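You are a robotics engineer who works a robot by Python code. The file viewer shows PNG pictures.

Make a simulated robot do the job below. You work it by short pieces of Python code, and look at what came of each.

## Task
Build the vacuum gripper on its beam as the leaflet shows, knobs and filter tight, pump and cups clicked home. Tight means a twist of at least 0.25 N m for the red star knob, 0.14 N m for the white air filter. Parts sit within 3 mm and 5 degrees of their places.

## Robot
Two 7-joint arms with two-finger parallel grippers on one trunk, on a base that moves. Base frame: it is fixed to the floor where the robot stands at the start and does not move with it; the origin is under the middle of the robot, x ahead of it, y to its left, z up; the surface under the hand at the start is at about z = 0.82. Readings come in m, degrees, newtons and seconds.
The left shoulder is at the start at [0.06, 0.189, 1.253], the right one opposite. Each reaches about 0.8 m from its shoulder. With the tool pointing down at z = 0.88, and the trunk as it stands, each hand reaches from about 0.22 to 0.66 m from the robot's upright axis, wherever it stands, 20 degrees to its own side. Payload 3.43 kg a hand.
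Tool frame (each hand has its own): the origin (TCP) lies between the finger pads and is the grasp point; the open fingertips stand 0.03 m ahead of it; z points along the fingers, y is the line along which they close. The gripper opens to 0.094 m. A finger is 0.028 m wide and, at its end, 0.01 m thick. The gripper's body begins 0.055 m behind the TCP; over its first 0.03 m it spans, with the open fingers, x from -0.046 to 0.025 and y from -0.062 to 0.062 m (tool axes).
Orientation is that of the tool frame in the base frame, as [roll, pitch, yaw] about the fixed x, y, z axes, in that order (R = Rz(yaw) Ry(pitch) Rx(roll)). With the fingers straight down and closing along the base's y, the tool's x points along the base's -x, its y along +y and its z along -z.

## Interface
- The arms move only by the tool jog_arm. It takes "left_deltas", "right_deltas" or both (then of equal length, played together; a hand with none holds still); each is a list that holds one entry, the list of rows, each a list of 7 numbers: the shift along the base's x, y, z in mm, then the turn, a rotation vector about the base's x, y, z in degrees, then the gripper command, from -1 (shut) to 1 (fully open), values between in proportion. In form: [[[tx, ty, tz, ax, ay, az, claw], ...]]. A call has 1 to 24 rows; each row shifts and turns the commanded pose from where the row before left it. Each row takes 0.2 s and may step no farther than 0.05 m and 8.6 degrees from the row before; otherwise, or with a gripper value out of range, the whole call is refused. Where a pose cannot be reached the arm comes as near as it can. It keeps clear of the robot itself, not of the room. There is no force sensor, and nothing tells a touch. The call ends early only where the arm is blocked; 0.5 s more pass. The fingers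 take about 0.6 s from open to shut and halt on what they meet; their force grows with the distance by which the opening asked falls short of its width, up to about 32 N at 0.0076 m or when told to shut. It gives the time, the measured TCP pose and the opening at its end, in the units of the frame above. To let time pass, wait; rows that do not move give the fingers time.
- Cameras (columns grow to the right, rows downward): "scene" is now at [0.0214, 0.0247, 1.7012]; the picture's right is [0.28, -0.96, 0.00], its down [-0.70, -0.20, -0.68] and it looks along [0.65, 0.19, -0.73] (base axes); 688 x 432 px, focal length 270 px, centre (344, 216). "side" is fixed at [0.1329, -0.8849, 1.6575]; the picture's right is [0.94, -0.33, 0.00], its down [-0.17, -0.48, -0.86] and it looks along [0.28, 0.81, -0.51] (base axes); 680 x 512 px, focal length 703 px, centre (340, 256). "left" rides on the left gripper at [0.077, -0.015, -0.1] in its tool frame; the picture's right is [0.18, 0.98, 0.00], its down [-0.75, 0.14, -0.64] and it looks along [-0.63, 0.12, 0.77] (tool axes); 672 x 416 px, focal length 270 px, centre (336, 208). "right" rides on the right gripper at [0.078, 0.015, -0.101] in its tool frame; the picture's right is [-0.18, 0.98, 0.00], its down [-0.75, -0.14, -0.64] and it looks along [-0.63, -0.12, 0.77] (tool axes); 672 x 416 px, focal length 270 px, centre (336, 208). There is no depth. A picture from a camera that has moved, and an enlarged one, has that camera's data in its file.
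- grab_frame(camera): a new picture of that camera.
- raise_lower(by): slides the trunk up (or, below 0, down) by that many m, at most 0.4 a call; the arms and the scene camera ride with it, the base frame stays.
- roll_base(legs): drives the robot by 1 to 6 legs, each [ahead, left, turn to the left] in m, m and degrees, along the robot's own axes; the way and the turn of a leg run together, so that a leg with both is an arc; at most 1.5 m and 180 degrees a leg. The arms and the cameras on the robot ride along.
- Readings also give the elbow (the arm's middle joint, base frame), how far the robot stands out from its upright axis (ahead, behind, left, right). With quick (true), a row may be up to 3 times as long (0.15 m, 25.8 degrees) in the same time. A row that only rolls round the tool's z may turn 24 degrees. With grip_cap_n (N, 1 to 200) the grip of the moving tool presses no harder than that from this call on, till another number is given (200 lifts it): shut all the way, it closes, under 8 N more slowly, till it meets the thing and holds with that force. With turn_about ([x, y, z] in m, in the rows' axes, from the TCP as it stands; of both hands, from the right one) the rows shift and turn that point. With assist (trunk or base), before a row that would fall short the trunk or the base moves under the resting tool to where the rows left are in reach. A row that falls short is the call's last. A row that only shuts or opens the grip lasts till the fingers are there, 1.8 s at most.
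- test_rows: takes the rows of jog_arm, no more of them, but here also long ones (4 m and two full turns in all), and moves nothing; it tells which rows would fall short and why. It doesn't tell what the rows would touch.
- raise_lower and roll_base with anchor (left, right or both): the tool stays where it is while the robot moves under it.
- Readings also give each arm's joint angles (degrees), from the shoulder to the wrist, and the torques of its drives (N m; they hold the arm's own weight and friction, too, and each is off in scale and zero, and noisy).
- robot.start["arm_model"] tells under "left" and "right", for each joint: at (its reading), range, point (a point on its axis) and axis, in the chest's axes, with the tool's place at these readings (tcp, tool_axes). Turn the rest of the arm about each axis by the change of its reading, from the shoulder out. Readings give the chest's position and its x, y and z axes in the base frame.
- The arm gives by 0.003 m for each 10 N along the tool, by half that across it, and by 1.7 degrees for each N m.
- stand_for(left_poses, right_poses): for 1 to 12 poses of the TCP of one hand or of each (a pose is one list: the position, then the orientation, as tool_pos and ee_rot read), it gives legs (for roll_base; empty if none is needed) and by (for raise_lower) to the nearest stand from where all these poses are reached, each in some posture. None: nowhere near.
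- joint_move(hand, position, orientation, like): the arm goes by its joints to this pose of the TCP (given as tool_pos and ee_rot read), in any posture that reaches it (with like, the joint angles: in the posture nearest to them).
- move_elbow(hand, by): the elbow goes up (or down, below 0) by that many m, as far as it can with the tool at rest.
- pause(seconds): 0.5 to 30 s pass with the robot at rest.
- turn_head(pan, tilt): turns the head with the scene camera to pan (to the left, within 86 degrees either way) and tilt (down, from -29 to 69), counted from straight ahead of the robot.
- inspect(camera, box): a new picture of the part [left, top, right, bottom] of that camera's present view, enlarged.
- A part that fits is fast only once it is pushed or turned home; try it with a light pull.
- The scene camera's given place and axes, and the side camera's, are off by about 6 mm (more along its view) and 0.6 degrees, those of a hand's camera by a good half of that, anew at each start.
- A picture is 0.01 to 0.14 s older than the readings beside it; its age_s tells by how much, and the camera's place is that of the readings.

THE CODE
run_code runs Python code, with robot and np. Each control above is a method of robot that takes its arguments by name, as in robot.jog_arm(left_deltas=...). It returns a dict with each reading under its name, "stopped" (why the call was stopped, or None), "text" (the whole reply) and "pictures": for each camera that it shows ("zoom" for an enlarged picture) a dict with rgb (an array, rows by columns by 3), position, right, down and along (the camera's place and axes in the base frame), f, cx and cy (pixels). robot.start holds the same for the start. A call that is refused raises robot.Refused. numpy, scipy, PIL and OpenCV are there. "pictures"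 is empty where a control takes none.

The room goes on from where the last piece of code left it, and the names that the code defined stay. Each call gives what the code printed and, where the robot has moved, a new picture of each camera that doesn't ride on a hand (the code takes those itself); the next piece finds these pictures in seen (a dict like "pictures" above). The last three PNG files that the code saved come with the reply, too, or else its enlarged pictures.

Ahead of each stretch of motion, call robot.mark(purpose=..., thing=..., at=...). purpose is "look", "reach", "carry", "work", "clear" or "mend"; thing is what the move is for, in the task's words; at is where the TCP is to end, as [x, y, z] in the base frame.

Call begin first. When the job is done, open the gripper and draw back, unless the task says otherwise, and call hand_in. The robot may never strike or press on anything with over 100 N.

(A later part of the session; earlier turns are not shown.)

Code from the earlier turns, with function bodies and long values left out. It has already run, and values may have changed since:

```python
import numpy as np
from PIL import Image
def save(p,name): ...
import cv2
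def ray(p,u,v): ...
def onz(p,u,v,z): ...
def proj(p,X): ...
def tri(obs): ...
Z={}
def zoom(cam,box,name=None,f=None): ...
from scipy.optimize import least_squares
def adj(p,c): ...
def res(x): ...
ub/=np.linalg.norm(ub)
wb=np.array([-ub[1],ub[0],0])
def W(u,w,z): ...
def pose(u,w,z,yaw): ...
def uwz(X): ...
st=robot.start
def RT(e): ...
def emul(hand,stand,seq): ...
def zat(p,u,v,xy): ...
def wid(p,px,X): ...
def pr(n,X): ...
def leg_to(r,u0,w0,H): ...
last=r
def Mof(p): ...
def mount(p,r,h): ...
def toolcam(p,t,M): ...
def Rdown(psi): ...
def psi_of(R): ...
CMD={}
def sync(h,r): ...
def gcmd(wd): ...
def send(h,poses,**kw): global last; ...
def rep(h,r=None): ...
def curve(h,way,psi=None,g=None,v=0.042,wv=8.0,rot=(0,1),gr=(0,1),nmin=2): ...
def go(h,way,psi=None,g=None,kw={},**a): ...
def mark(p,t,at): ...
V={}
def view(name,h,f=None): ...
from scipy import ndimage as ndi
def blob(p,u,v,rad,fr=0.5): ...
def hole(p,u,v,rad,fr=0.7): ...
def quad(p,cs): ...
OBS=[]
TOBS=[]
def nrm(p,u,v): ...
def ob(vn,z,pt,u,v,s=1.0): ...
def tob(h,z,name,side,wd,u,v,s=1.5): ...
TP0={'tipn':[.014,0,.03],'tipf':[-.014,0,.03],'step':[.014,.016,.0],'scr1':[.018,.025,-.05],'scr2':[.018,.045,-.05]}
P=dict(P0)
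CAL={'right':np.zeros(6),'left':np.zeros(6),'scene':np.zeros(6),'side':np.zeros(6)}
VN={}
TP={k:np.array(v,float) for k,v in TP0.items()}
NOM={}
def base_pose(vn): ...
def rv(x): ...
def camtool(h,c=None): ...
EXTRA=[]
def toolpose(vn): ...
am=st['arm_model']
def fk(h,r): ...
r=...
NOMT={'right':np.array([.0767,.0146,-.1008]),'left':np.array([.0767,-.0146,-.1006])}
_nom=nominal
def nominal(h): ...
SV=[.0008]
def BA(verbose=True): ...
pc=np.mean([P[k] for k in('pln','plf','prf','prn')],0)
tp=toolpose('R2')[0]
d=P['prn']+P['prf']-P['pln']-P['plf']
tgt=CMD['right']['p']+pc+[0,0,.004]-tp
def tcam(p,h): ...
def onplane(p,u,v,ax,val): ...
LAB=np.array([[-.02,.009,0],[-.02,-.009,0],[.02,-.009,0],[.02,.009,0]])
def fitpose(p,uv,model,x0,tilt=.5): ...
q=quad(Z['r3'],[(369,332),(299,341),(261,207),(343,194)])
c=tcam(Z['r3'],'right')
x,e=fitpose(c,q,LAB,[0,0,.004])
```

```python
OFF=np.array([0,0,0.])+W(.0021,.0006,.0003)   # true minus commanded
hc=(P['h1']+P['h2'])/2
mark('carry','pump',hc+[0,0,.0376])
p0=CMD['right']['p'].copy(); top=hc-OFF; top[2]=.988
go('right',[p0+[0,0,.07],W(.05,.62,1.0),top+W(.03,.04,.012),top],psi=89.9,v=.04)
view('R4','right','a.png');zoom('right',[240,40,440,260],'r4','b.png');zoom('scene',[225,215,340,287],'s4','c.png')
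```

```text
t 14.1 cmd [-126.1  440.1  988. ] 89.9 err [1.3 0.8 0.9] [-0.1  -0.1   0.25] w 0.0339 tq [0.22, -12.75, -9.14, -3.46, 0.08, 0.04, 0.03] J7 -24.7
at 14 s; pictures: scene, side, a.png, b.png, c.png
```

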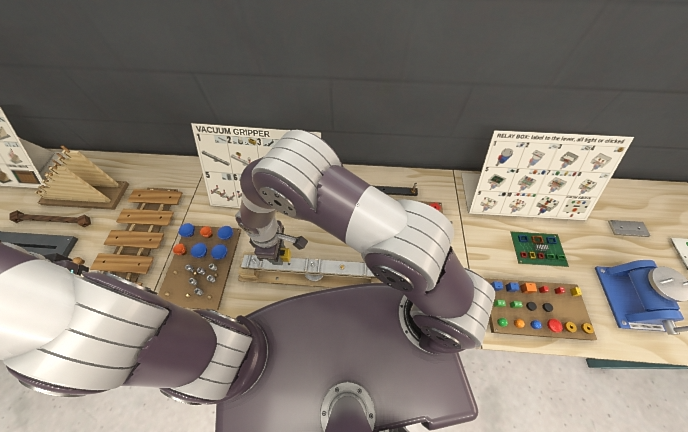

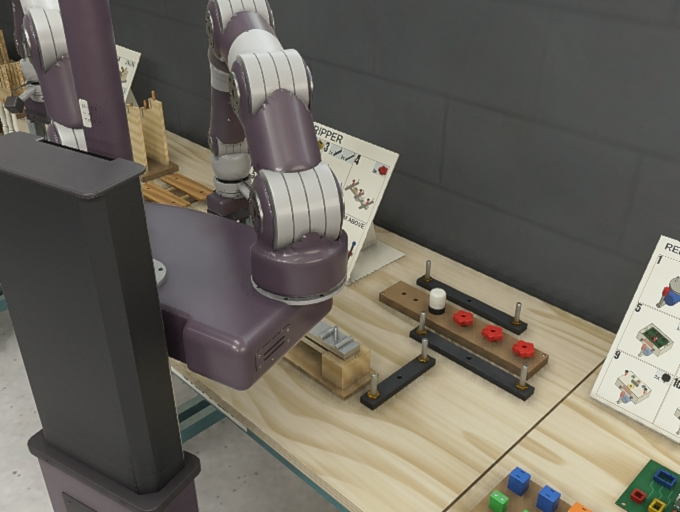

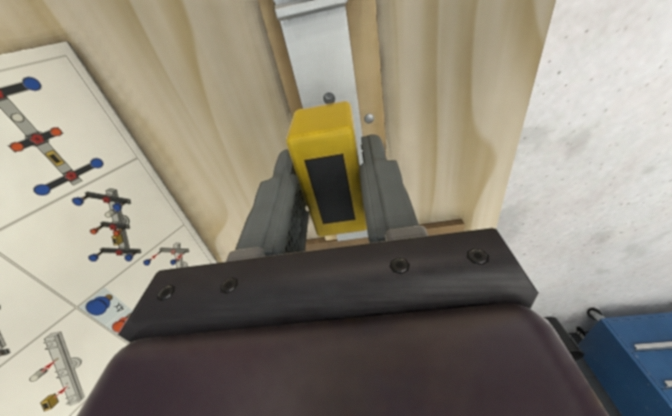

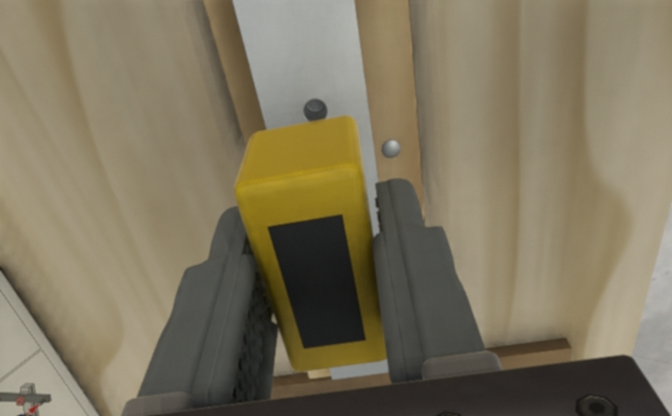

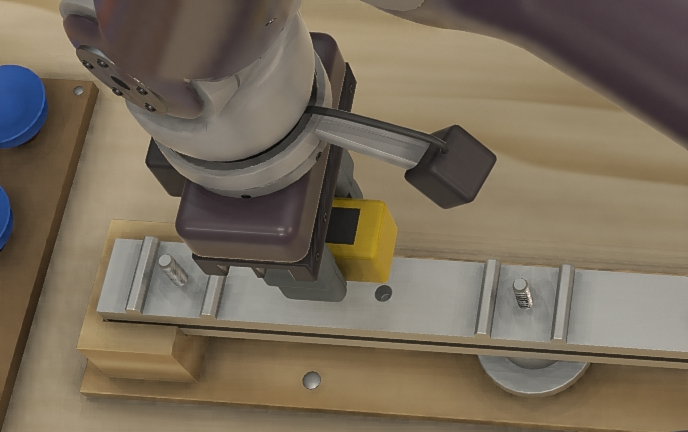

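```python
a=zoom('right',[285,65,397,134],'r4h','a.png');b=zoom('right',[255,0,400,90],'r4e','b.png');l=zoom('left',[0,20,150,150],'l4','c.png')
lab=zoom('right',[280,145,392,230],'r4l')
def n2z(p,u,v,p0=None):
    return p['cx']+(u-336)*p['f']/269.8,p['cy']+(v-208)*p['f']/269.8
def z2z(pa,pb,u,v):
    q=nrm(pa,u,v);return pb['cx']+q[0]*pb['f'],pb['cy']+q[1]*pb['f']
q=quad(lab,[z2z(Z['r3'],lab,*c) for c in [(368.8,332.6),(300.5,341.9),(260.5,207.7),(342.8,194)]])
x,e=fitpose(tcam(lab,'right'),q,LAB,[0,0,.004]);print('pump in hand',x[:3]*1000,np.degrees(x[3:]),e);xp=x
h=hole(a,*n2z(a,329,98),50,.6);print(h)
for zz in(.094,.096,.098): print(onplane(tcam(a,'right'),*h,2,zz)*1000)
```

```text
pump in hand [ 0.4584 -0.2307  3.1004] [-0.1988 -0.3348 -0.0896] 0.6696204170886075
(264.4885494670946, 201.13948650897422)
[16.4869 -0.1073 94.    ]
[15.8709 -0.2687 96.    ]
[15.2549 -0.43   98.    ]
at 14 s; pictures: a.png, b.png, c.png
```

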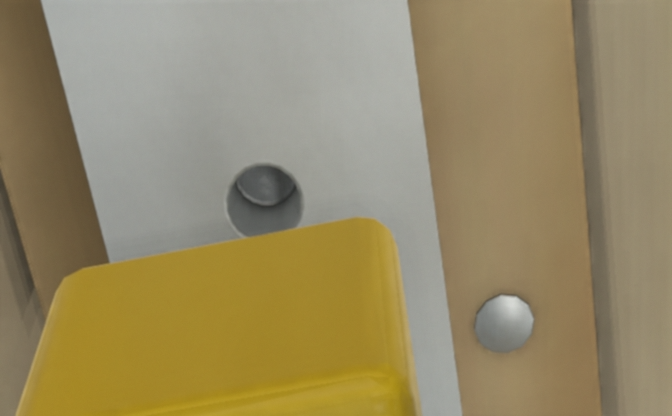

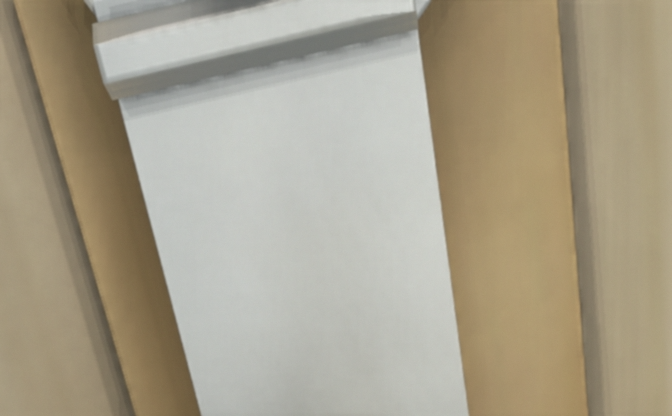

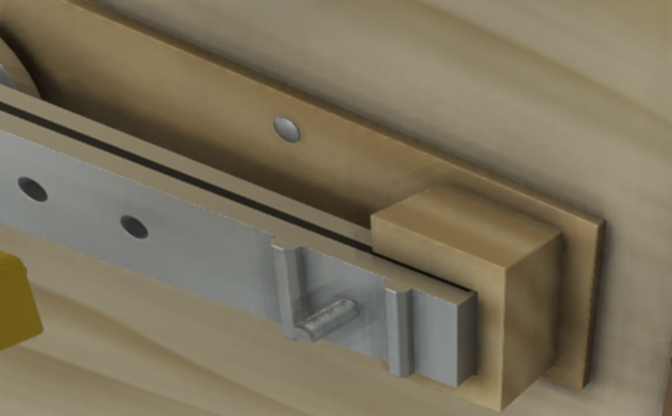

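```python
def edge(p,a,b,n=25,rad=5,ch=None):
    g=ndi.gaussian_filter(p['rgb'].astype(float),(0.8,0.8,0));a=np.array(a,float)-.5;b=np.array(b,float)-.5
    d=(b-a)/np.linalg.norm(b-a);nn=np.array([-d[1],d[0]]);s=np.linspace(-rad,rad,16*rad+1);E=[]
    for t in np.linspace(0,1,n):
        q=a+(b-a)*t+s[:,None]*nn;gr=sum(np.gradient(ndi.map_coordinates(g[...,k],[q[:,1],q[:,0]],order=1,mode='nearest'))**2 for k in range(3))
        gr=np.maximum(gr-gr.max()*.3,0);E.append(a+(b-a)*t+nn*(gr@s)/gr.sum()+.5)
    return np.array(E)
def back(p,h,E,z):
    c=tcam(p,h);return np.array([onplane(c,u,v,2,z) for u,v in E])
z=.096
El=np.r_[back(b,'right',edge(b,(124,115),(200,408)),z),back(a,'right',edge(a,(46,10),(106,250)),z)]
Er=np.r_[back(b,'right',edge(b,(418,40),(469,408)),z),back(a,'right',edge(a,(409,10),(460,405)),z)]
for E in(El,Er):
    k=np.polyfit(E[:,0],E[:,1],1);print(np.degrees(k[0]),k[1]*1000,np.std(E[:,1]-np.polyval(k,E[:,0]))*1000,E[:,0].min(),E[:,0].max())
print('hole dia',(onplane(tcam(a,'right'),304,200,2,z)-onplane(tcam(a,'right'),226,202,2,z))*1000)
ob('R4','r4h','h2',264.7,201.5,1);ob('R4','r4h','baseHole',504.5,322,2)
ob('R3','r3','B_pin1',29,391,3)
for k,c in zip(('pln','plf','prf','prn'),[(368.8,332.6),(300.5,341.9),(260.5,207.7),(342.8,194)]): ob('R3','r3',k,*c,2.5)
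BA();tp,R=toolpose('R4');print(R.T@(P['h2']-tp)*1000,R.T@(P['h1']-tp)*1000,R[:,2]);pr('h2',P['h2']);pr('tp',tp)
```

```text
-0.0492720282013193 -20.315412681100785 0.009263127634465762 0.013743798422443082 0.06407479884423758
-0.0315878846594449 19.636264003719905 0.013508658920120433 -0.01394501845298124 0.06485076587978551
hole dia [-1.4792  9.2016  0.    ]
right [ 0.5   1.25 -2.06] [-0.14  0.14 -0.04] +- [0.6  0.36 1.01] [0.09 0.11 0.08]
left [ 6.83  0.55 -4.65] [ 0.36 -0.16  0.32] +- [1.72 1.5  2.09] [0.17 0.21 0.13]
rms 0.39 big [] tool max 2.0 ex 0.5
{'D0': [-0.0, 0.2, 0.0], 'L0': [-0.4, -0.3, -0.4], 'L1': [0.1, 0.1, 0.8], 'R0': [-0.6, 0.7, 1.3], 'R1': [0.5, 0.2, -0.3], 'R2': [0.1, -0.1, -0.8], 'R3': [-0.2, -0.1, 0.0], 'R4': [0.4, -0.5, -0.3], 'S0': [-0.1, -0.3, 0.0], 'S1': [-0.0, 0.1, 0.0]}
[15.7432 -0.2404 96.2793] [-16.206   -0.2022  96.2098] [-0.0007 -0.0019 -1.    ]
h2 [-108.2  441.2  892.5]
tp [-124.   441.1  988.7]
at 14 s; pictures: none, as the robot has not moved
```

```python
def tmove(h,d):
    """commanded point after a shift d (mm, tool axes)"""
    return CMD[h]['p']+CMD[h]['R'].apply(np.array(d)/1000.)
def lever(h,r):
    m=am[h];q=np.array(r[h+'_joint angles'])-m['at'];pts_=[np.array(x) for x in m['point']]+[np.array(m['tcp'])];ax=[np.array(x) for x in m['axis']]
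    for i in range(7):
        Q=rv(ax[i]/np.linalg.norm(ax[i])*np.radians(q[i]))
        for j in range(i+1,8):
            pts_[j]=Q@(pts_[j]-pts_[i])+pts_[i]
            if j<7: ax[j]=Q@ax[j]
    A=np.array(r['chest axes']).T
    return np.array([A@np.cross(ax[i],pts_[7]-pts_[i]) for i in range(7)])
def fz(h,r0,r=None):
    r=r or last;J=lever(h,r);dt=np.array(r[h+'_joint torques'])-r0[h+'_joint torques']
    return np.round(-dt[1:4]/J[1:4,2],1)   # upward force on the tool, by joints 2,3,4
mark('work','pump',hc+[0,0,.0376])
pA=tmove('right',[-.45,-.1,0]);zA=pA[2]
go('right',[pA-[0,0,.025],pA-[0,0,.044]],v=.015);rfree=last
go('right',[pA-[0,0,.054]],v=.004);print(fz('right',rfree))
view('R5','right');b=zoom('right',[255,0,420,130],'r5e','a.png');zoom('left',[0,30,112,100],'l5','b.png')
def beamz(b,z,l0,l1,r0,r1):
    El=back(b,'right',edge(b,l0,l1),z);Er=back(b,'right',edge(b,r0,r1),z)
    return El,Er
```

```text
t 15.3 cmd [-126.6  440.2  944. ] 89.9 err [ 0.8 -1.3 -0.5] [-0.1  -0.1   0.25] w 0.0339 tq [0.37, -14.1, -8.73, -2.79, 0.1, -0.13, 0.04] J7 -24.5
t 16.3 cmd [-126.6  440.2  934. ] 89.9 err [0.7 1.2 1.3] [ 0.   -0.1   0.25] w 0.0339 tq [-0.56, -13.38, -8.46, -2.41, 0.15, -0.03, 0.06] J7 -24.4
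[1.8 0.9 2.9]
at 16 s; pictures: scene, side, a.png, b.png
```

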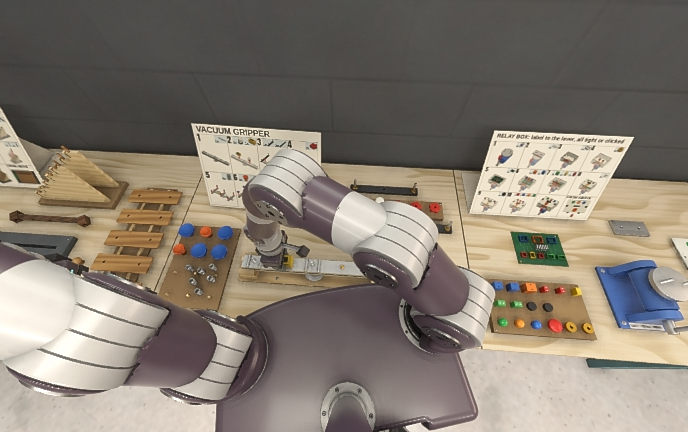

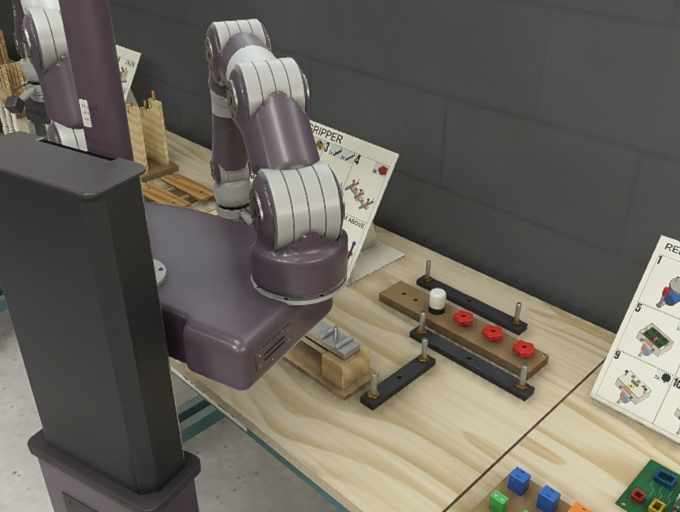

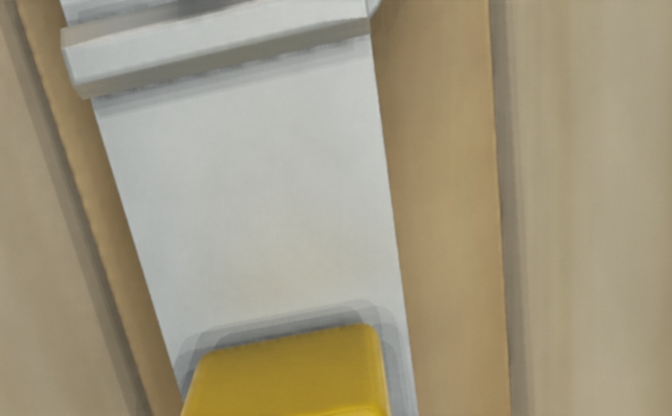

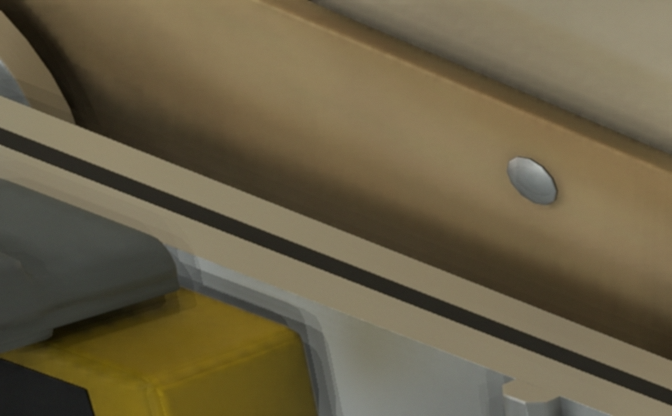

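```python
def beamfit(h,z0,y0=-.0003,xr=(.036,.062),box=[255,0,420,130]):
    p=zoom(h,box);c=tcam(p,h);z=z0
    for it in range(3):
        ys=[]
        for s in(-1,1):
            a_,b_=proj(c,[[xr[0],y0+s*.02,z],[xr[1],y0+s*.02,z]]);E=back(p,h,edge(p,a_,b_,rad=7 if it==0 else 4),z);ys.append(np.median(E[:,1]))
        cz=c['position'];k=.04/(ys[1]-ys[0]);y0=cz[1]+(np.mean(ys)-cz[1])*k;z=cz[2]+(z-cz[2])*k
    return z,y0
def pumpfit(x0):
    p=zoom('right',[280,145,392,230]);c=tcam(p,'right');uv=proj(c,LAB@rv(x0[3:]).T+x0[:3])
    for i in range(3): uv=quad(p,uv)
    x,e=fitpose(c,uv,LAB,x0[:3]);return x,e
def pstate(z0):
    global xp
    z,y=beamfit('right',z0);xp,e=pumpfit(xp);print('beam z,y',round(z*1000,2),round(y*1000,2),'pump',np.round(xp[:3]*1000,2),np.round(np.degrees(xp[3:]),2),round(e,1),'top above beam',round((z-xp[2])*1000,2))
pstate(.0425)
go('right',[pA-[0,0,.0625]],v=.003);print(fz('right',rfree));pstate(.039)
zoom('left',[0,30,112,100],'l5','b.png')
```

```text
beam z,y 42.02 -0.38 pump [ 0.49 -0.21  3.08] [-0.18 -0.36 -0.07] 0.7 top above beam 38.93
t 17.3 cmd [-126.6  440.2  925.5] 89.9 err [0.8 0.6 7.1] [ 0.1  -0.1   0.25] w 0.0339 tq [-0.89, -8.65, -5.74, -1.78, 0.16, -0.35, 0.15] J7 -24.2
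[13.3 10.3  7.8]
beam z,y 39.38 -0.14 pump [ 0.5  -0.22  3.08] [-0.15 -0.4  -0.08] 0.8 top above beam 36.3
at 17 s; pictures: scene, side, b.png
```

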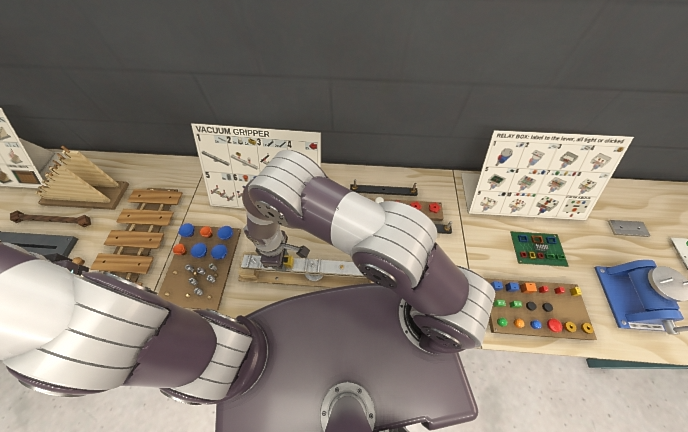

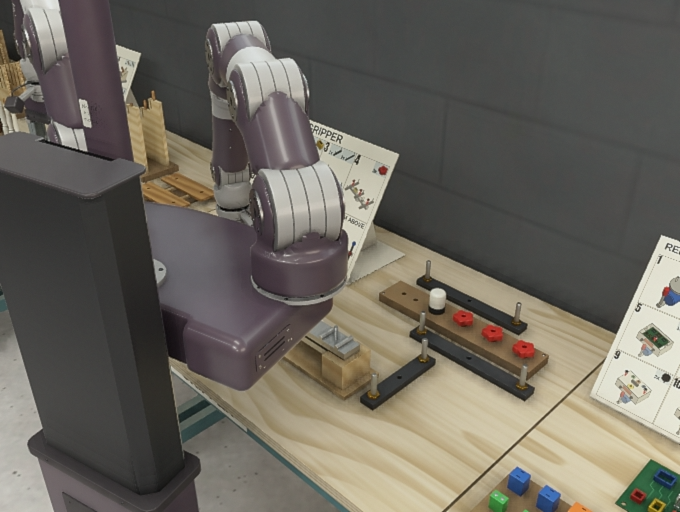

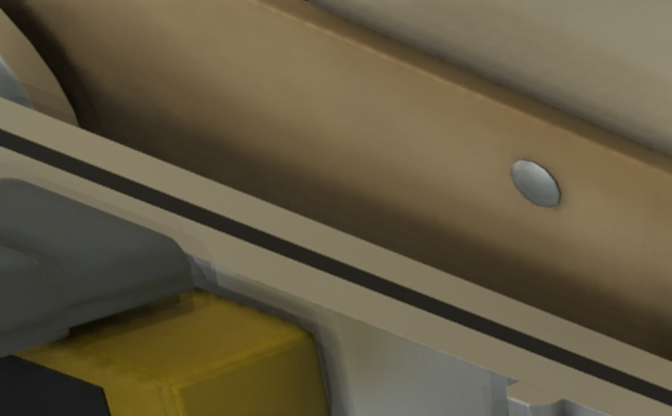

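```python
d=zoom('side',[380,255,494,341],'d5','a.png')
dd=adj(d,np.zeros(6))
def wcam(p,vn):
    """picture p with the adjusted pose of view vn"""
    b0,b1=base_pose(vn);n=VN.get(vn,np.zeros(6));t,M=camtool(V[vn]['cam']);R=rv(n[3:])@b1
    return toolcam(p,b0+n[:3]+R@t,R@M)
c=wcam(d,'D0');pcn=np.mean([P[k] for k in('pln','plf','prf','prn')],0)
for zz in(.836,.838,.840): print(zz,proj(c,[[*(pcn+s*.016*ub)[:2],zz] for s in(-1,1)]))
```

```text
0.836 [[143.7208 233.099 ]
 [213.935  269.7048]]
0.838 [[143.9985 228.3659]
 [214.266  264.934 ]]
0.84 [[144.2766 223.6261]
 [214.5974 260.1565]]
at 17 s; pictures: a.png
```

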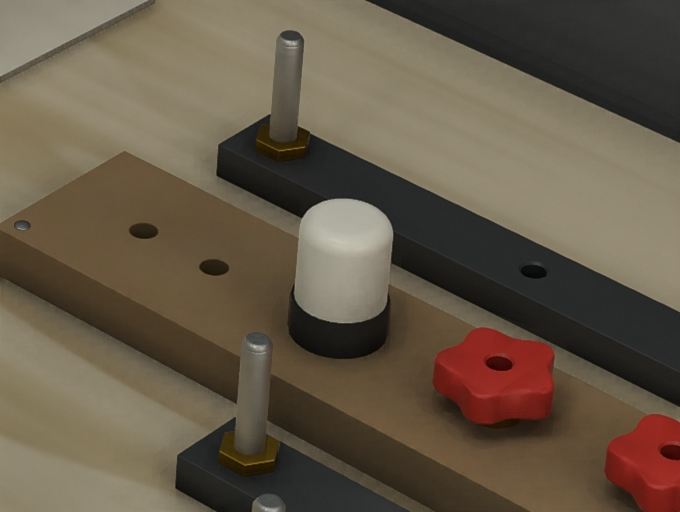

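```python
go('right',[pA-[0,0,.054]],v=.005);print(fz('right',rfree));pstate(.040)
```

```text
t 18.1 cmd [-126.6  440.2  934. ] 89.9 err [ 0.9  0.4 -1.4] [ 0.1  -0.1   0.35] w 0.0339 tq [0.16, -16.8, -10.27, -3.07, -0.07, 0.18, 0.2] J7 -24.2
[-6.6 -5.3 -2.2]
beam z,y 39.38 -0.14 pump [ 0.49 -0.21  3.08] [-0.14 -0.41 -0.08] 0.8 top above beam 36.3
at 18 s; pictures: scene, side, 098_zoom.png, 099_zoom.png
```

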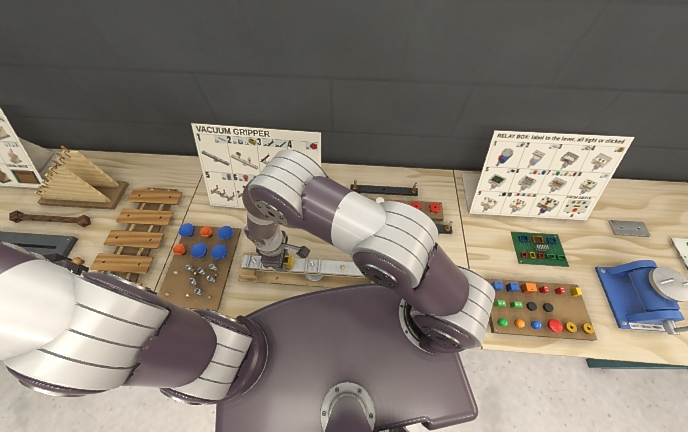

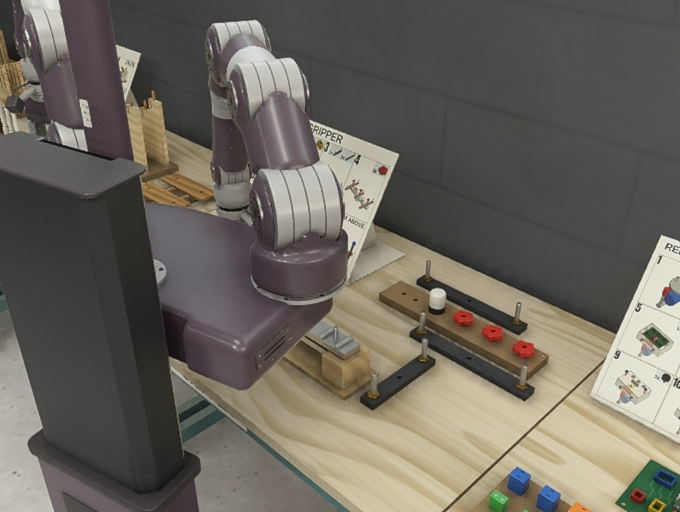

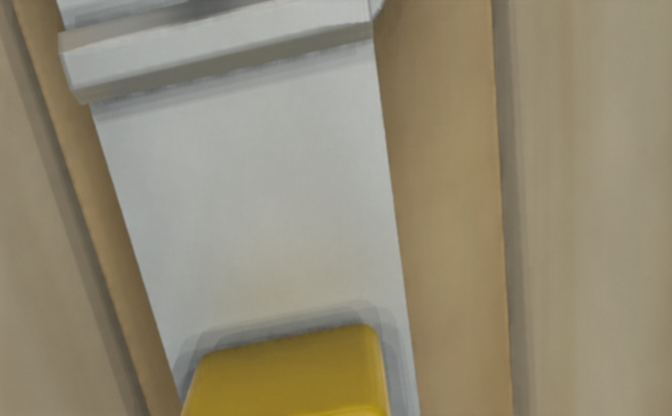

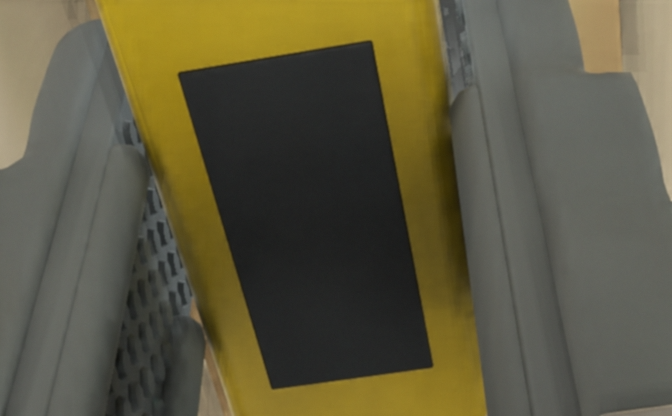

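```python
p0=CMD['right']['p'].copy()
mark('clear','pump',p0+[0,0,.05])
send('right',[(p0-[0,0,.002],89.9,gcmd(.05))])
OFF=W(.0017,.0007,.0005)
fpos=W(.1688,.7018,.882)
mark('reach','air filter',fpos)
go('right',[p0+[0,0,.085],W(0,.56,1.02),W(.15,.68,1.0),W(.1688,.7018,.945)-OFF],psi=140,rot=(.15,.95),g=gcmd(.052))
view('R6','right','a.png');zoom('right',[265,60,410,200],'r6','b.png');zoom('scene',[235,235,350,307],None,'c.png')
```

```text
t 22.7 cmd [167.1 701.1 944.5] 140.0 err [ 0.9  0.1 -0.9] [-0.14 -0.01  0.15] w 0.0519 tq [0.21, -13.71, -8.99, -3.01, -0.02, -0.16, 0.15] J7 -130.1
at 23 s; pictures: scene, side, a.png, b.png, c.png
```

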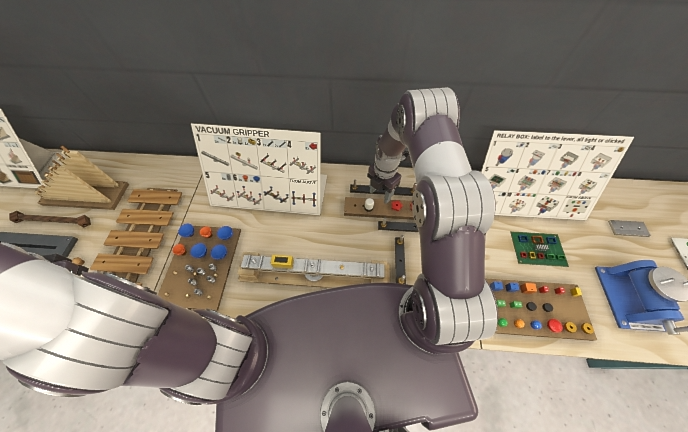

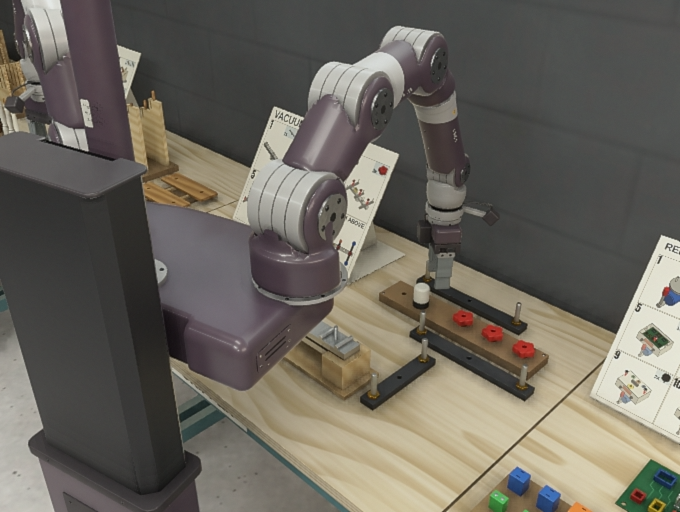

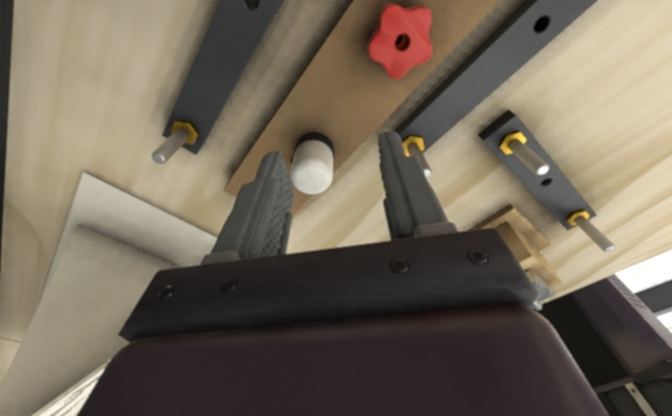

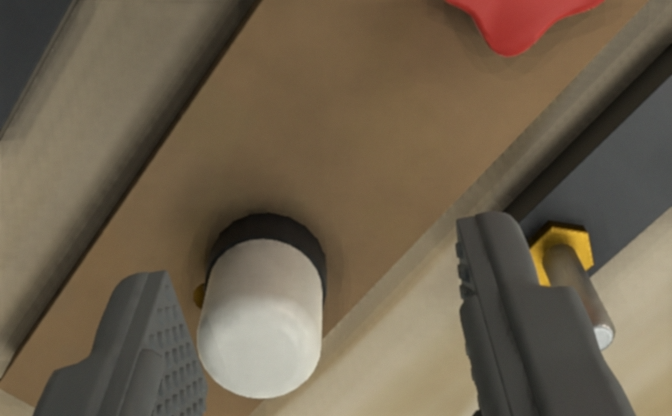

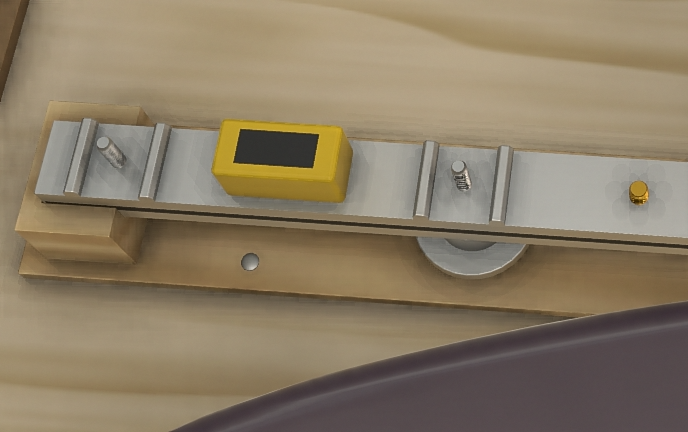

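```python
zoom('side',[380,255,494,341],'d6','a.png');zoom('right',[260,120,372,200],'r6f','b.png');zoom('right',[350,0,630,260],'r6k','c.png')
print(last['text'])
```

```text
time: 22.7
left_tool_pos: [0.0464, 0.5367, 1.1313]
left_ee_rot: [-179.9, -0.1, -140.0]
left_width: 0.0941
left_joint angles: [60.2, 16.0, 15.8, 108.2, 0.0, 40.0, -60.3]
left_joint torques: [1.25, -8.68, -6.98, -4.13, -0.04, 0.05, -0.12]
left_elbow: [0.0834, 0.3374, 1.5225]
right_tool_pos: [0.7051, 0.1509, 0.9436]
right_ee_rot: [179.9, 0.1, -14.3]
right_width: 0.0519
right_joint angles: [4.2, 49.2, 21.8, 82.1, 0.2, 26.9, -130.1]
right_joint torques: [0.21, -13.71, -8.99, -3.01, -0.02, -0.16, 0.15]
right_elbow: [0.5819, 0.0597, 1.3778]
right joints allow a turn about the tool's z of: [300.0, -40.0]
trunk travel left (down, up): [-0.825, 0.165]
robot x, y, heading: [0.1878, 0.0003, 40.3]
stands out: [0.548, 0.263, 0.562, 0.317]
chest position: [0.1859, 0.002, 1.2523]
chest axes: [[0.765, 0.644, -0.0014], [-0.644, 0.765, -0.0008], [0.0006, 0.0015, 1.0]]
head pan, tilt: [-10.0, 59.9]
at 23 s; pictures: a.png, b.png, c.png
```

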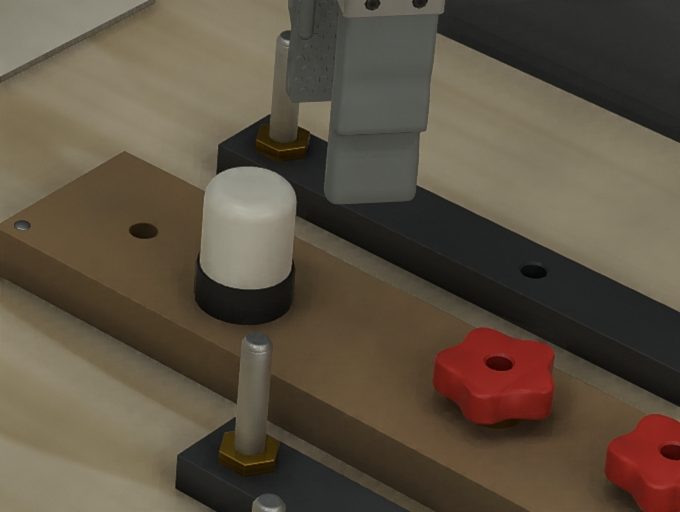

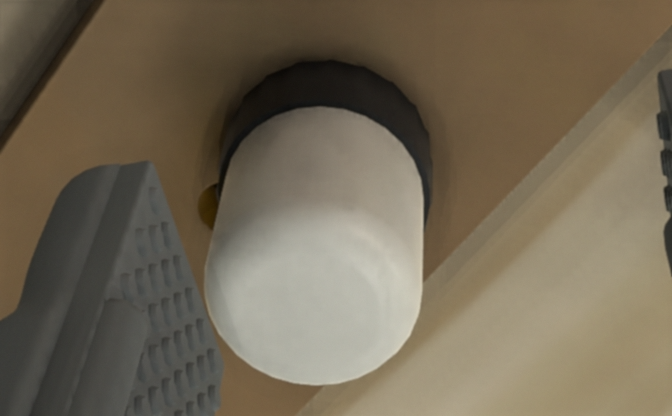

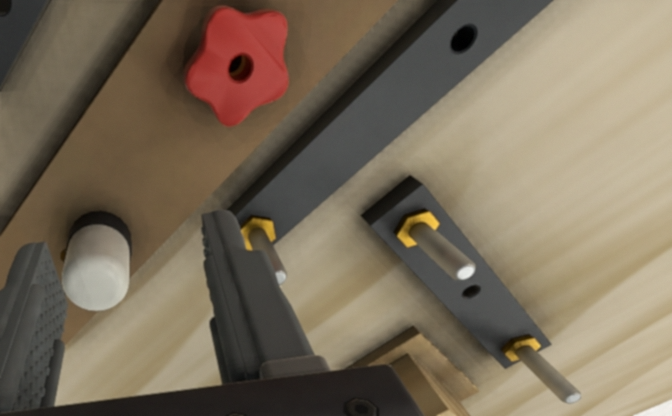

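```python
def refine(p,uv,nn,rad=5,sm=0.8):
    g=ndi.gaussian_filter(p['rgb'].astype(float),(sm,sm,0));s=np.linspace(-rad,rad,int(12*rad)+1);E=[];S=[]
    for q0,n in zip(uv,nn):
        q=q0-.5+s[:,None]*n;gr=sum(np.gradient(ndi.map_coordinates(g[...,k],[q[:,1],q[:,0]],order=1,mode='nearest'))**2 for k in range(3))
        i=np.argmax(gr);S.append(gr[i]**.5);w_=np.maximum(gr-gr[i]*.4,0)*(np.abs(s-s[i])<2.5);E.append(q0+n*(w_@s)/max(w_.sum(),1e-9))
    return np.array(E),np.array(S)
def circ(c,X,r,a0,a1,rad=(8,4,3),n=40,fit='xyr',draw=None):
    """circle in a z-plane of camera c's frame; angles in that frame; fit xyr (z given), xyz (r given) or xy"""
    X=np.array(X,float);a=np.radians(np.linspace(a0,a1,n));D=np.c_[np.cos(a),np.sin(a),0*a]
    for rd in rad:
        uv=proj(c,X+r*D);T=proj(c,X+r*np.c_[np.cos(a+.01),np.sin(a+.01),0*a])-uv;T/=np.linalg.norm(T,axis=1)[:,None]
        E,S=refine(c,uv,np.c_[-T[:,1],T[:,0]],rd);rs=[ray(c,*e) for e in E];O=rs[0][0];Dd=np.array([q[1] for q in rs])
        def f(x):
            z=x[2] if fit=='xyz' else X[2];rr=x[2] if fit=='xyr' else r
            Q=O+Dd*((z-O[2])/Dd[:,2])[:,None];return (np.linalg.norm(Q[:,:2]-x[:2],axis=1)-rr)/.0001
        s=least_squares(f,np.r_[X[:2],{'xyr':[r],'xyz':[X[2]],'xy':[]}[fit]],loss='cauchy',x_scale=.001)
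        X[:2]=s.x[:2]
        if fit=='xyr': r=s.x[2]
        if fit=='xyz': X[2]=s.x[2]
    if draw is not None:
        for e in E: cv2.circle(draw,(int(e[0]),int(e[1])),1,(0,255,0),-1)
        for e in proj(c,X+r*np.c_[np.cos(np.arange(0,6.3,.1)),np.sin(np.arange(0,6.3,.1)),np.zeros(63)]): draw[int(np.clip(e[1],0,draw.shape[0]-1)),int(np.clip(e[0],0,draw.shape[1]-1))]=(255,0,255)
    return X,r,float(np.median(np.abs(s.fun))*.1)
for k,u,v in[('k1',240.5,68),('barA_hole',463.5,38.5),('barS_hole',471.5,291),('S_pin1',466,271),('S_pin2',573,397),('A_pin1',280,275)]: ob('R6','r6k',k,u,v,1.3)
BA();tp,R=toolpose('R6');pr('tp',tp)
c=wcam(Z['r6f'],'R6');im=c['rgb'].copy()
X0=onz(c,326,160,.8371);az=np.degrees(np.arctan2(*(c['position']-X0)[[1,0]]))
A1=circ(c,X0,.017,az-70,az+70,(12,5,3),draw=im);pr('bottom',A1[0]);print(A1[1:])
A2=circ(c,A1[0]+[0,0,.013],.016,az-75,az+75,(12,5,3),draw=im);pr('white',A2[0]);print(A2[1:])
A3=circ(c,A2[0],.016,az-75,az+75,(5,3),fit='xyz');pr('white r16',A3[0])
c2=wcam(Z['d6'],'D0');im2=c2['rgb'].copy();az2=np.degrees(np.arctan2(*(c2['position']-X0)[[1,0]]))
B1=circ(c2,A1[0],.017,az2-70,az2+70,(6,4,3),draw=im2);pr('side bottom',B1[0]);print(B1[1:])
B2=circ(c2,A2[0],.016,az2-70,az2+70,(6,4,3),draw=im2);pr('side white',B2[0]);print(B2[1:])
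print('top',zat(c2,249,189,A1[0]))
Image.fromarray(im).save('a.png');Image.fromarray(im2).save('b.png')
```

```text
right [ 0.46  1.25 -2.06] [-0.13  0.15 -0.02] +- [0.58 0.33 0.98] [0.08 0.11 0.08]
left [ 6.85  0.66 -4.66] [ 0.35 -0.14  0.31] +- [1.7  1.49 2.09] [0.17 0.21 0.12]
rms 0.39 big [] tool max 2.0 ex 0.5
{'D0': [0.0, 0.1, -0.0], 'L0': [-0.4, -0.4, -0.4], 'L1': [0.1, 0.1, 0.8], 'R0': [-0.5, 0.7, 1.3], 'R1': [0.6, 0.2, -0.4], 'R2': [0.3, -0.0, -1.0], 'R3': [-0.1, -0.0, -0.1], 'R4': [0.5, -0.5, -0.3], 'R6': [-0.4, -0.0, 0.3], 'S0': [-0.1, -0.3, 0.0], 'S1': [-0.0, 0.1, 0.0]}
tp [168.6 702.3 944. ]
bottom [134.3 694.9 837.1]
(np.float64(0.016721849689205055), 0.055505201816373466)
white [133.8 694.6 850.1]
(np.float64(0.01563874225323393), 0.024708155888032542)
white r16 [131.6 693.3 845.6]
side bottom [135.3 695.  837.1]
(np.float64(0.016554727884607094), 0.03225764971652966)
side white [134.4 696.1 850.1]
(np.float64(0.015588020148434335), 0.026049654579885298)
top 0.8810664271459397
at 23 s; pictures: a.png, b.png
```

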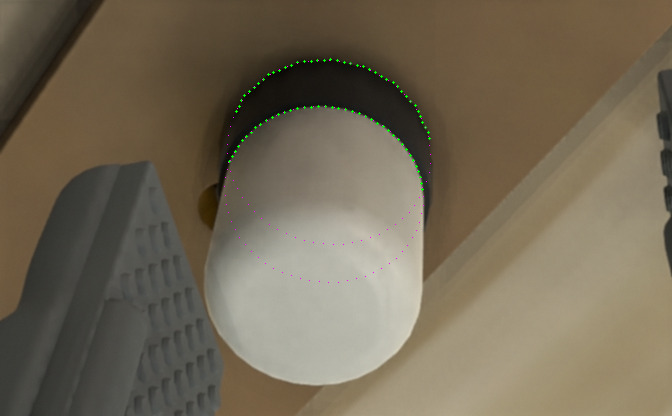

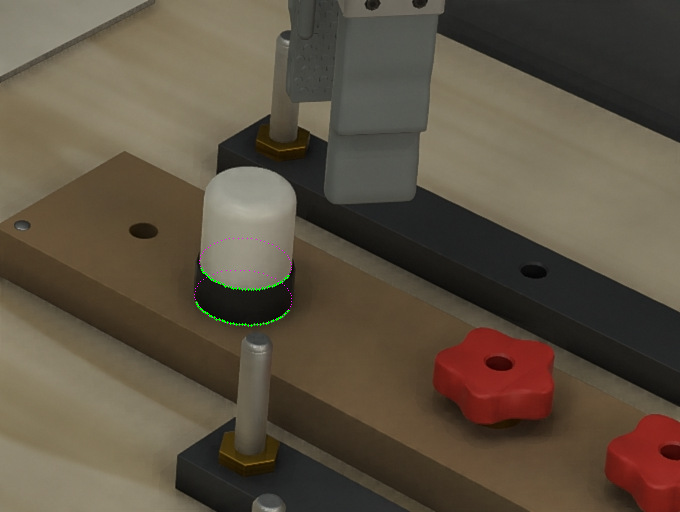

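```python
fpos=W(.1343,.6949,.883);mark('reach','air filter',fpos)
tgt=CMD['right']['p']+fpos-tp
go('right',[tgt+[0,0,.062],tgt+[0,0,.04],tgt],v=.02)
view('R7a','right','c.png')
c=tcam(zoom('right',[270,85,400,215],'r7a'),'right');im=c['rgb'].copy()
A1=circ(c,[0,0,.046],.0167,-60,80,(14,5,3),draw=im);print(A1)
A2=circ(c,[0,0,.032],.0156,-60,80,(14,5,3),draw=im);print(A2)
Image.fromarray(im).save('a.png')
```

```text
t 24.6 cmd [132.8 693.7 883.5] 140.0 err [0.4 1.7 1.3] [-0.14 -0.01  0.15] w 0.0519 tq [0.22, -14.86, -8.45, -2.29, 0.0, -0.13, 0.07] J7 -125.4
(array([0.    , 0.0014, 0.046 ]), np.float64(0.01681344912644238), 0.0727492697299055)
(array([0.0003, 0.0015, 0.032 ]), np.float64(0.015513327951782016), 0.02343238962683025)
at 25 s; pictures: scene, side, c.png, a.png
```

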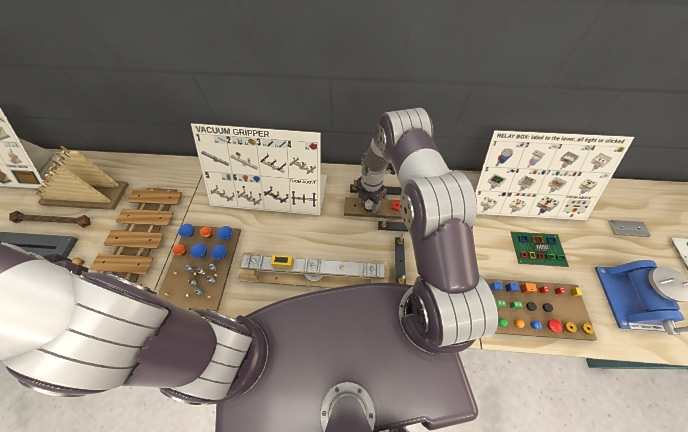

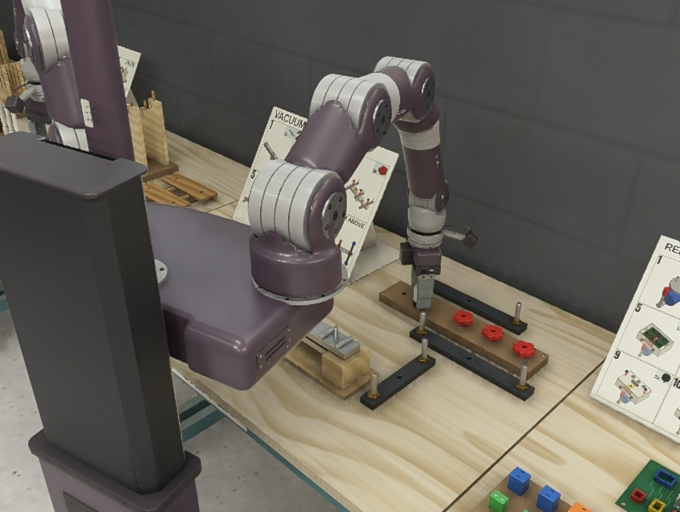

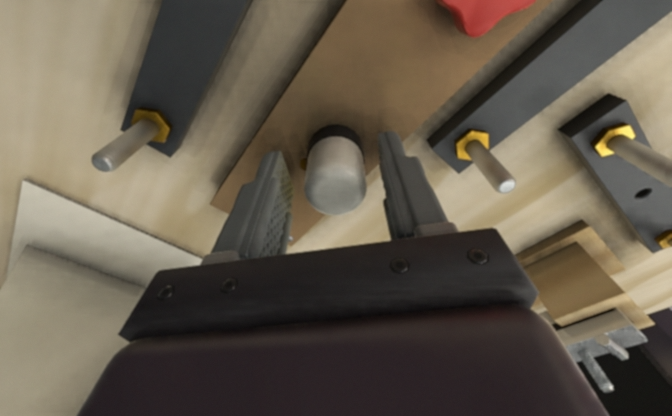

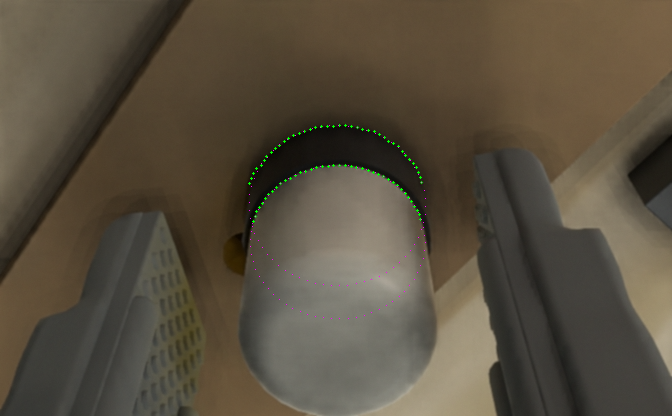

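```python
send('right',[(tmove('right',[0,1.2,0]),140,-1)]);rep('right')
OFF=W(.001,.0007,.0005)
nip=P['nip'].copy();pr('nip',nip)
mark('carry','air filter',nip+[0,0,.046])
p0=CMD['right']['p'].copy();top=nip-OFF+[0,0,.082]
go('right',[p0+[0,0,.07],W(.09,.56,1.0),top+W(.005,.03,.008),top],psi=212,rot=(.1,.97))
view('R8','right','a.png');zoom('right',[270,70,400,200],'r8','b.png');zoom('scene',[295,225,410,297],'s8','c.png')
```

```text
t 25.4 cmd [133.7 692.9 883.5] 140 err [3.2 0.8 0.3] [-0.06 -0.08  0.15] w 0.0292 tq [0.17, -13.88, -7.79, -2.15, 0.11, 0.03, 0.04] J7 -125.3
nip [ 55.9 441.2 903.8]
t 28.9 cmd [ 54.9 440.5 985.3] 212.0 err [ 1.9 -1.3  0.7] [ 0.13 -0.39 -0.15] w 0.0292 tq [-0.39, -8.78, -6.93, -1.19, 0.04, -0.09, 0.06] J7 -156.2
at 29 s; pictures: scene, side, a.png, b.png, c.png
```

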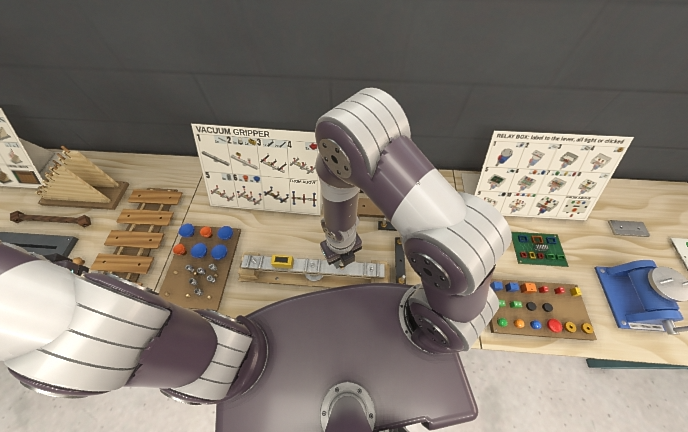

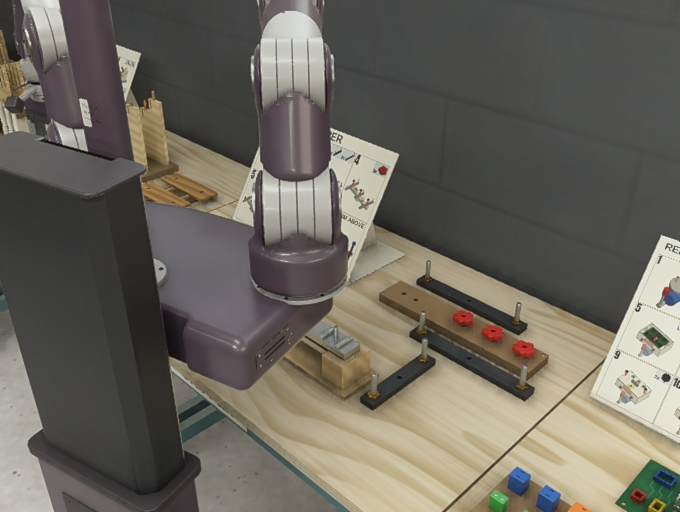

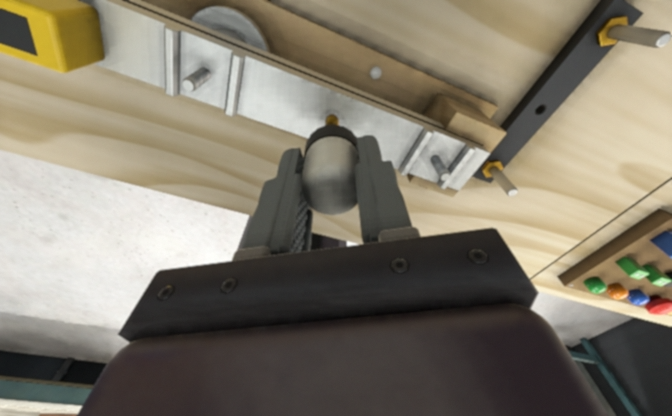

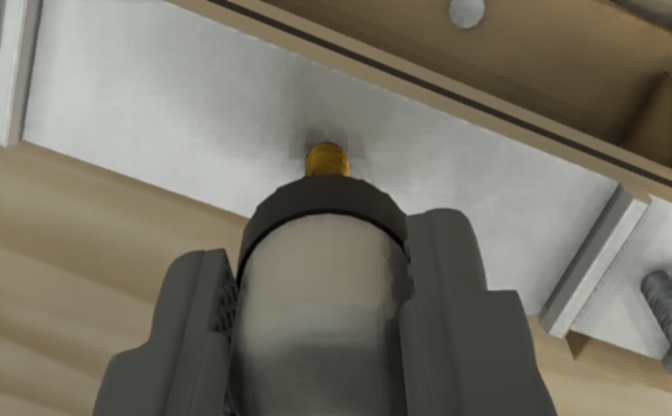

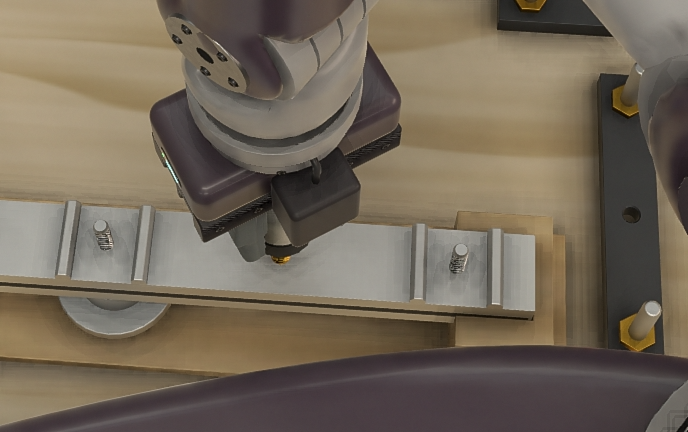

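```python
a=zoom('right',[275,95,387,164],'r8n');c=tcam(a,'right');im=a['rgb'].copy()
A1=circ(c,[0,0,.046],.0168,-50,70,(8,4,3),draw=im);print(A1)
A2=circ(c,[0,0,.032],.0155,-50,70,(8,4,3),draw=im);print(A2)
def beamany(h,vn,z0,segs,p):
    """segs: two edge segments in picture p -> distance from width 40"""
    c=tcam(p,h);E=[back(p,h,edge(p,*s),z0) for s in segs]
    d=np.linalg.svd(E[0]-E[0].mean(0))[2][0]+0;d2=np.linalg.svd(E[1]-E[1].mean(0))[2][0];d=d+d2*np.sign(d@d2);d/=np.linalg.norm(d);n=np.array([-d[1],d[0],0])
    wd=abs((E[0].mean(0)-E[1].mean(0))@n);cz=c['position'];k=.04/wd
    return cz[2]+(z0-cz[2])*k,n,cz@n+((E[0].mean(0)+E[1].mean(0))/2-cz)@n*k
print(beamany('right','R8',.093,[((190,8),(590,173)),((35,143),(235,213))],Z['r8']))
N=circ(c,[0,0,.093],.005,-75,85,(12,5,3),draw=im);print(N)
Image.fromarray(im).save('a.png');zoom('right',[150,20,290,130],'r8m','b.png');zoom('right',[390,90,570,215],'r8r','c.png')
```

```text
(array([ 0.0005, -0.0001,  0.046 ]), np.float64(0.01654647010809653), 0.06474486703283988)
(array([ 0.0004, -0.0001,  0.032 ]), np.float64(0.015539405871410499), 0.02491520750264303)
(np.float64(0.09345027959816715), array([-0.8532, -0.5216,  0.    ]), np.float64(3.8763864591881414e-05))
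(array([ 0.0005, -0.0011,  0.093 ]), np.float64(0.004910139297423816), 0.02486683797366801)
at 29 s; pictures: a.png, b.png, c.png
```

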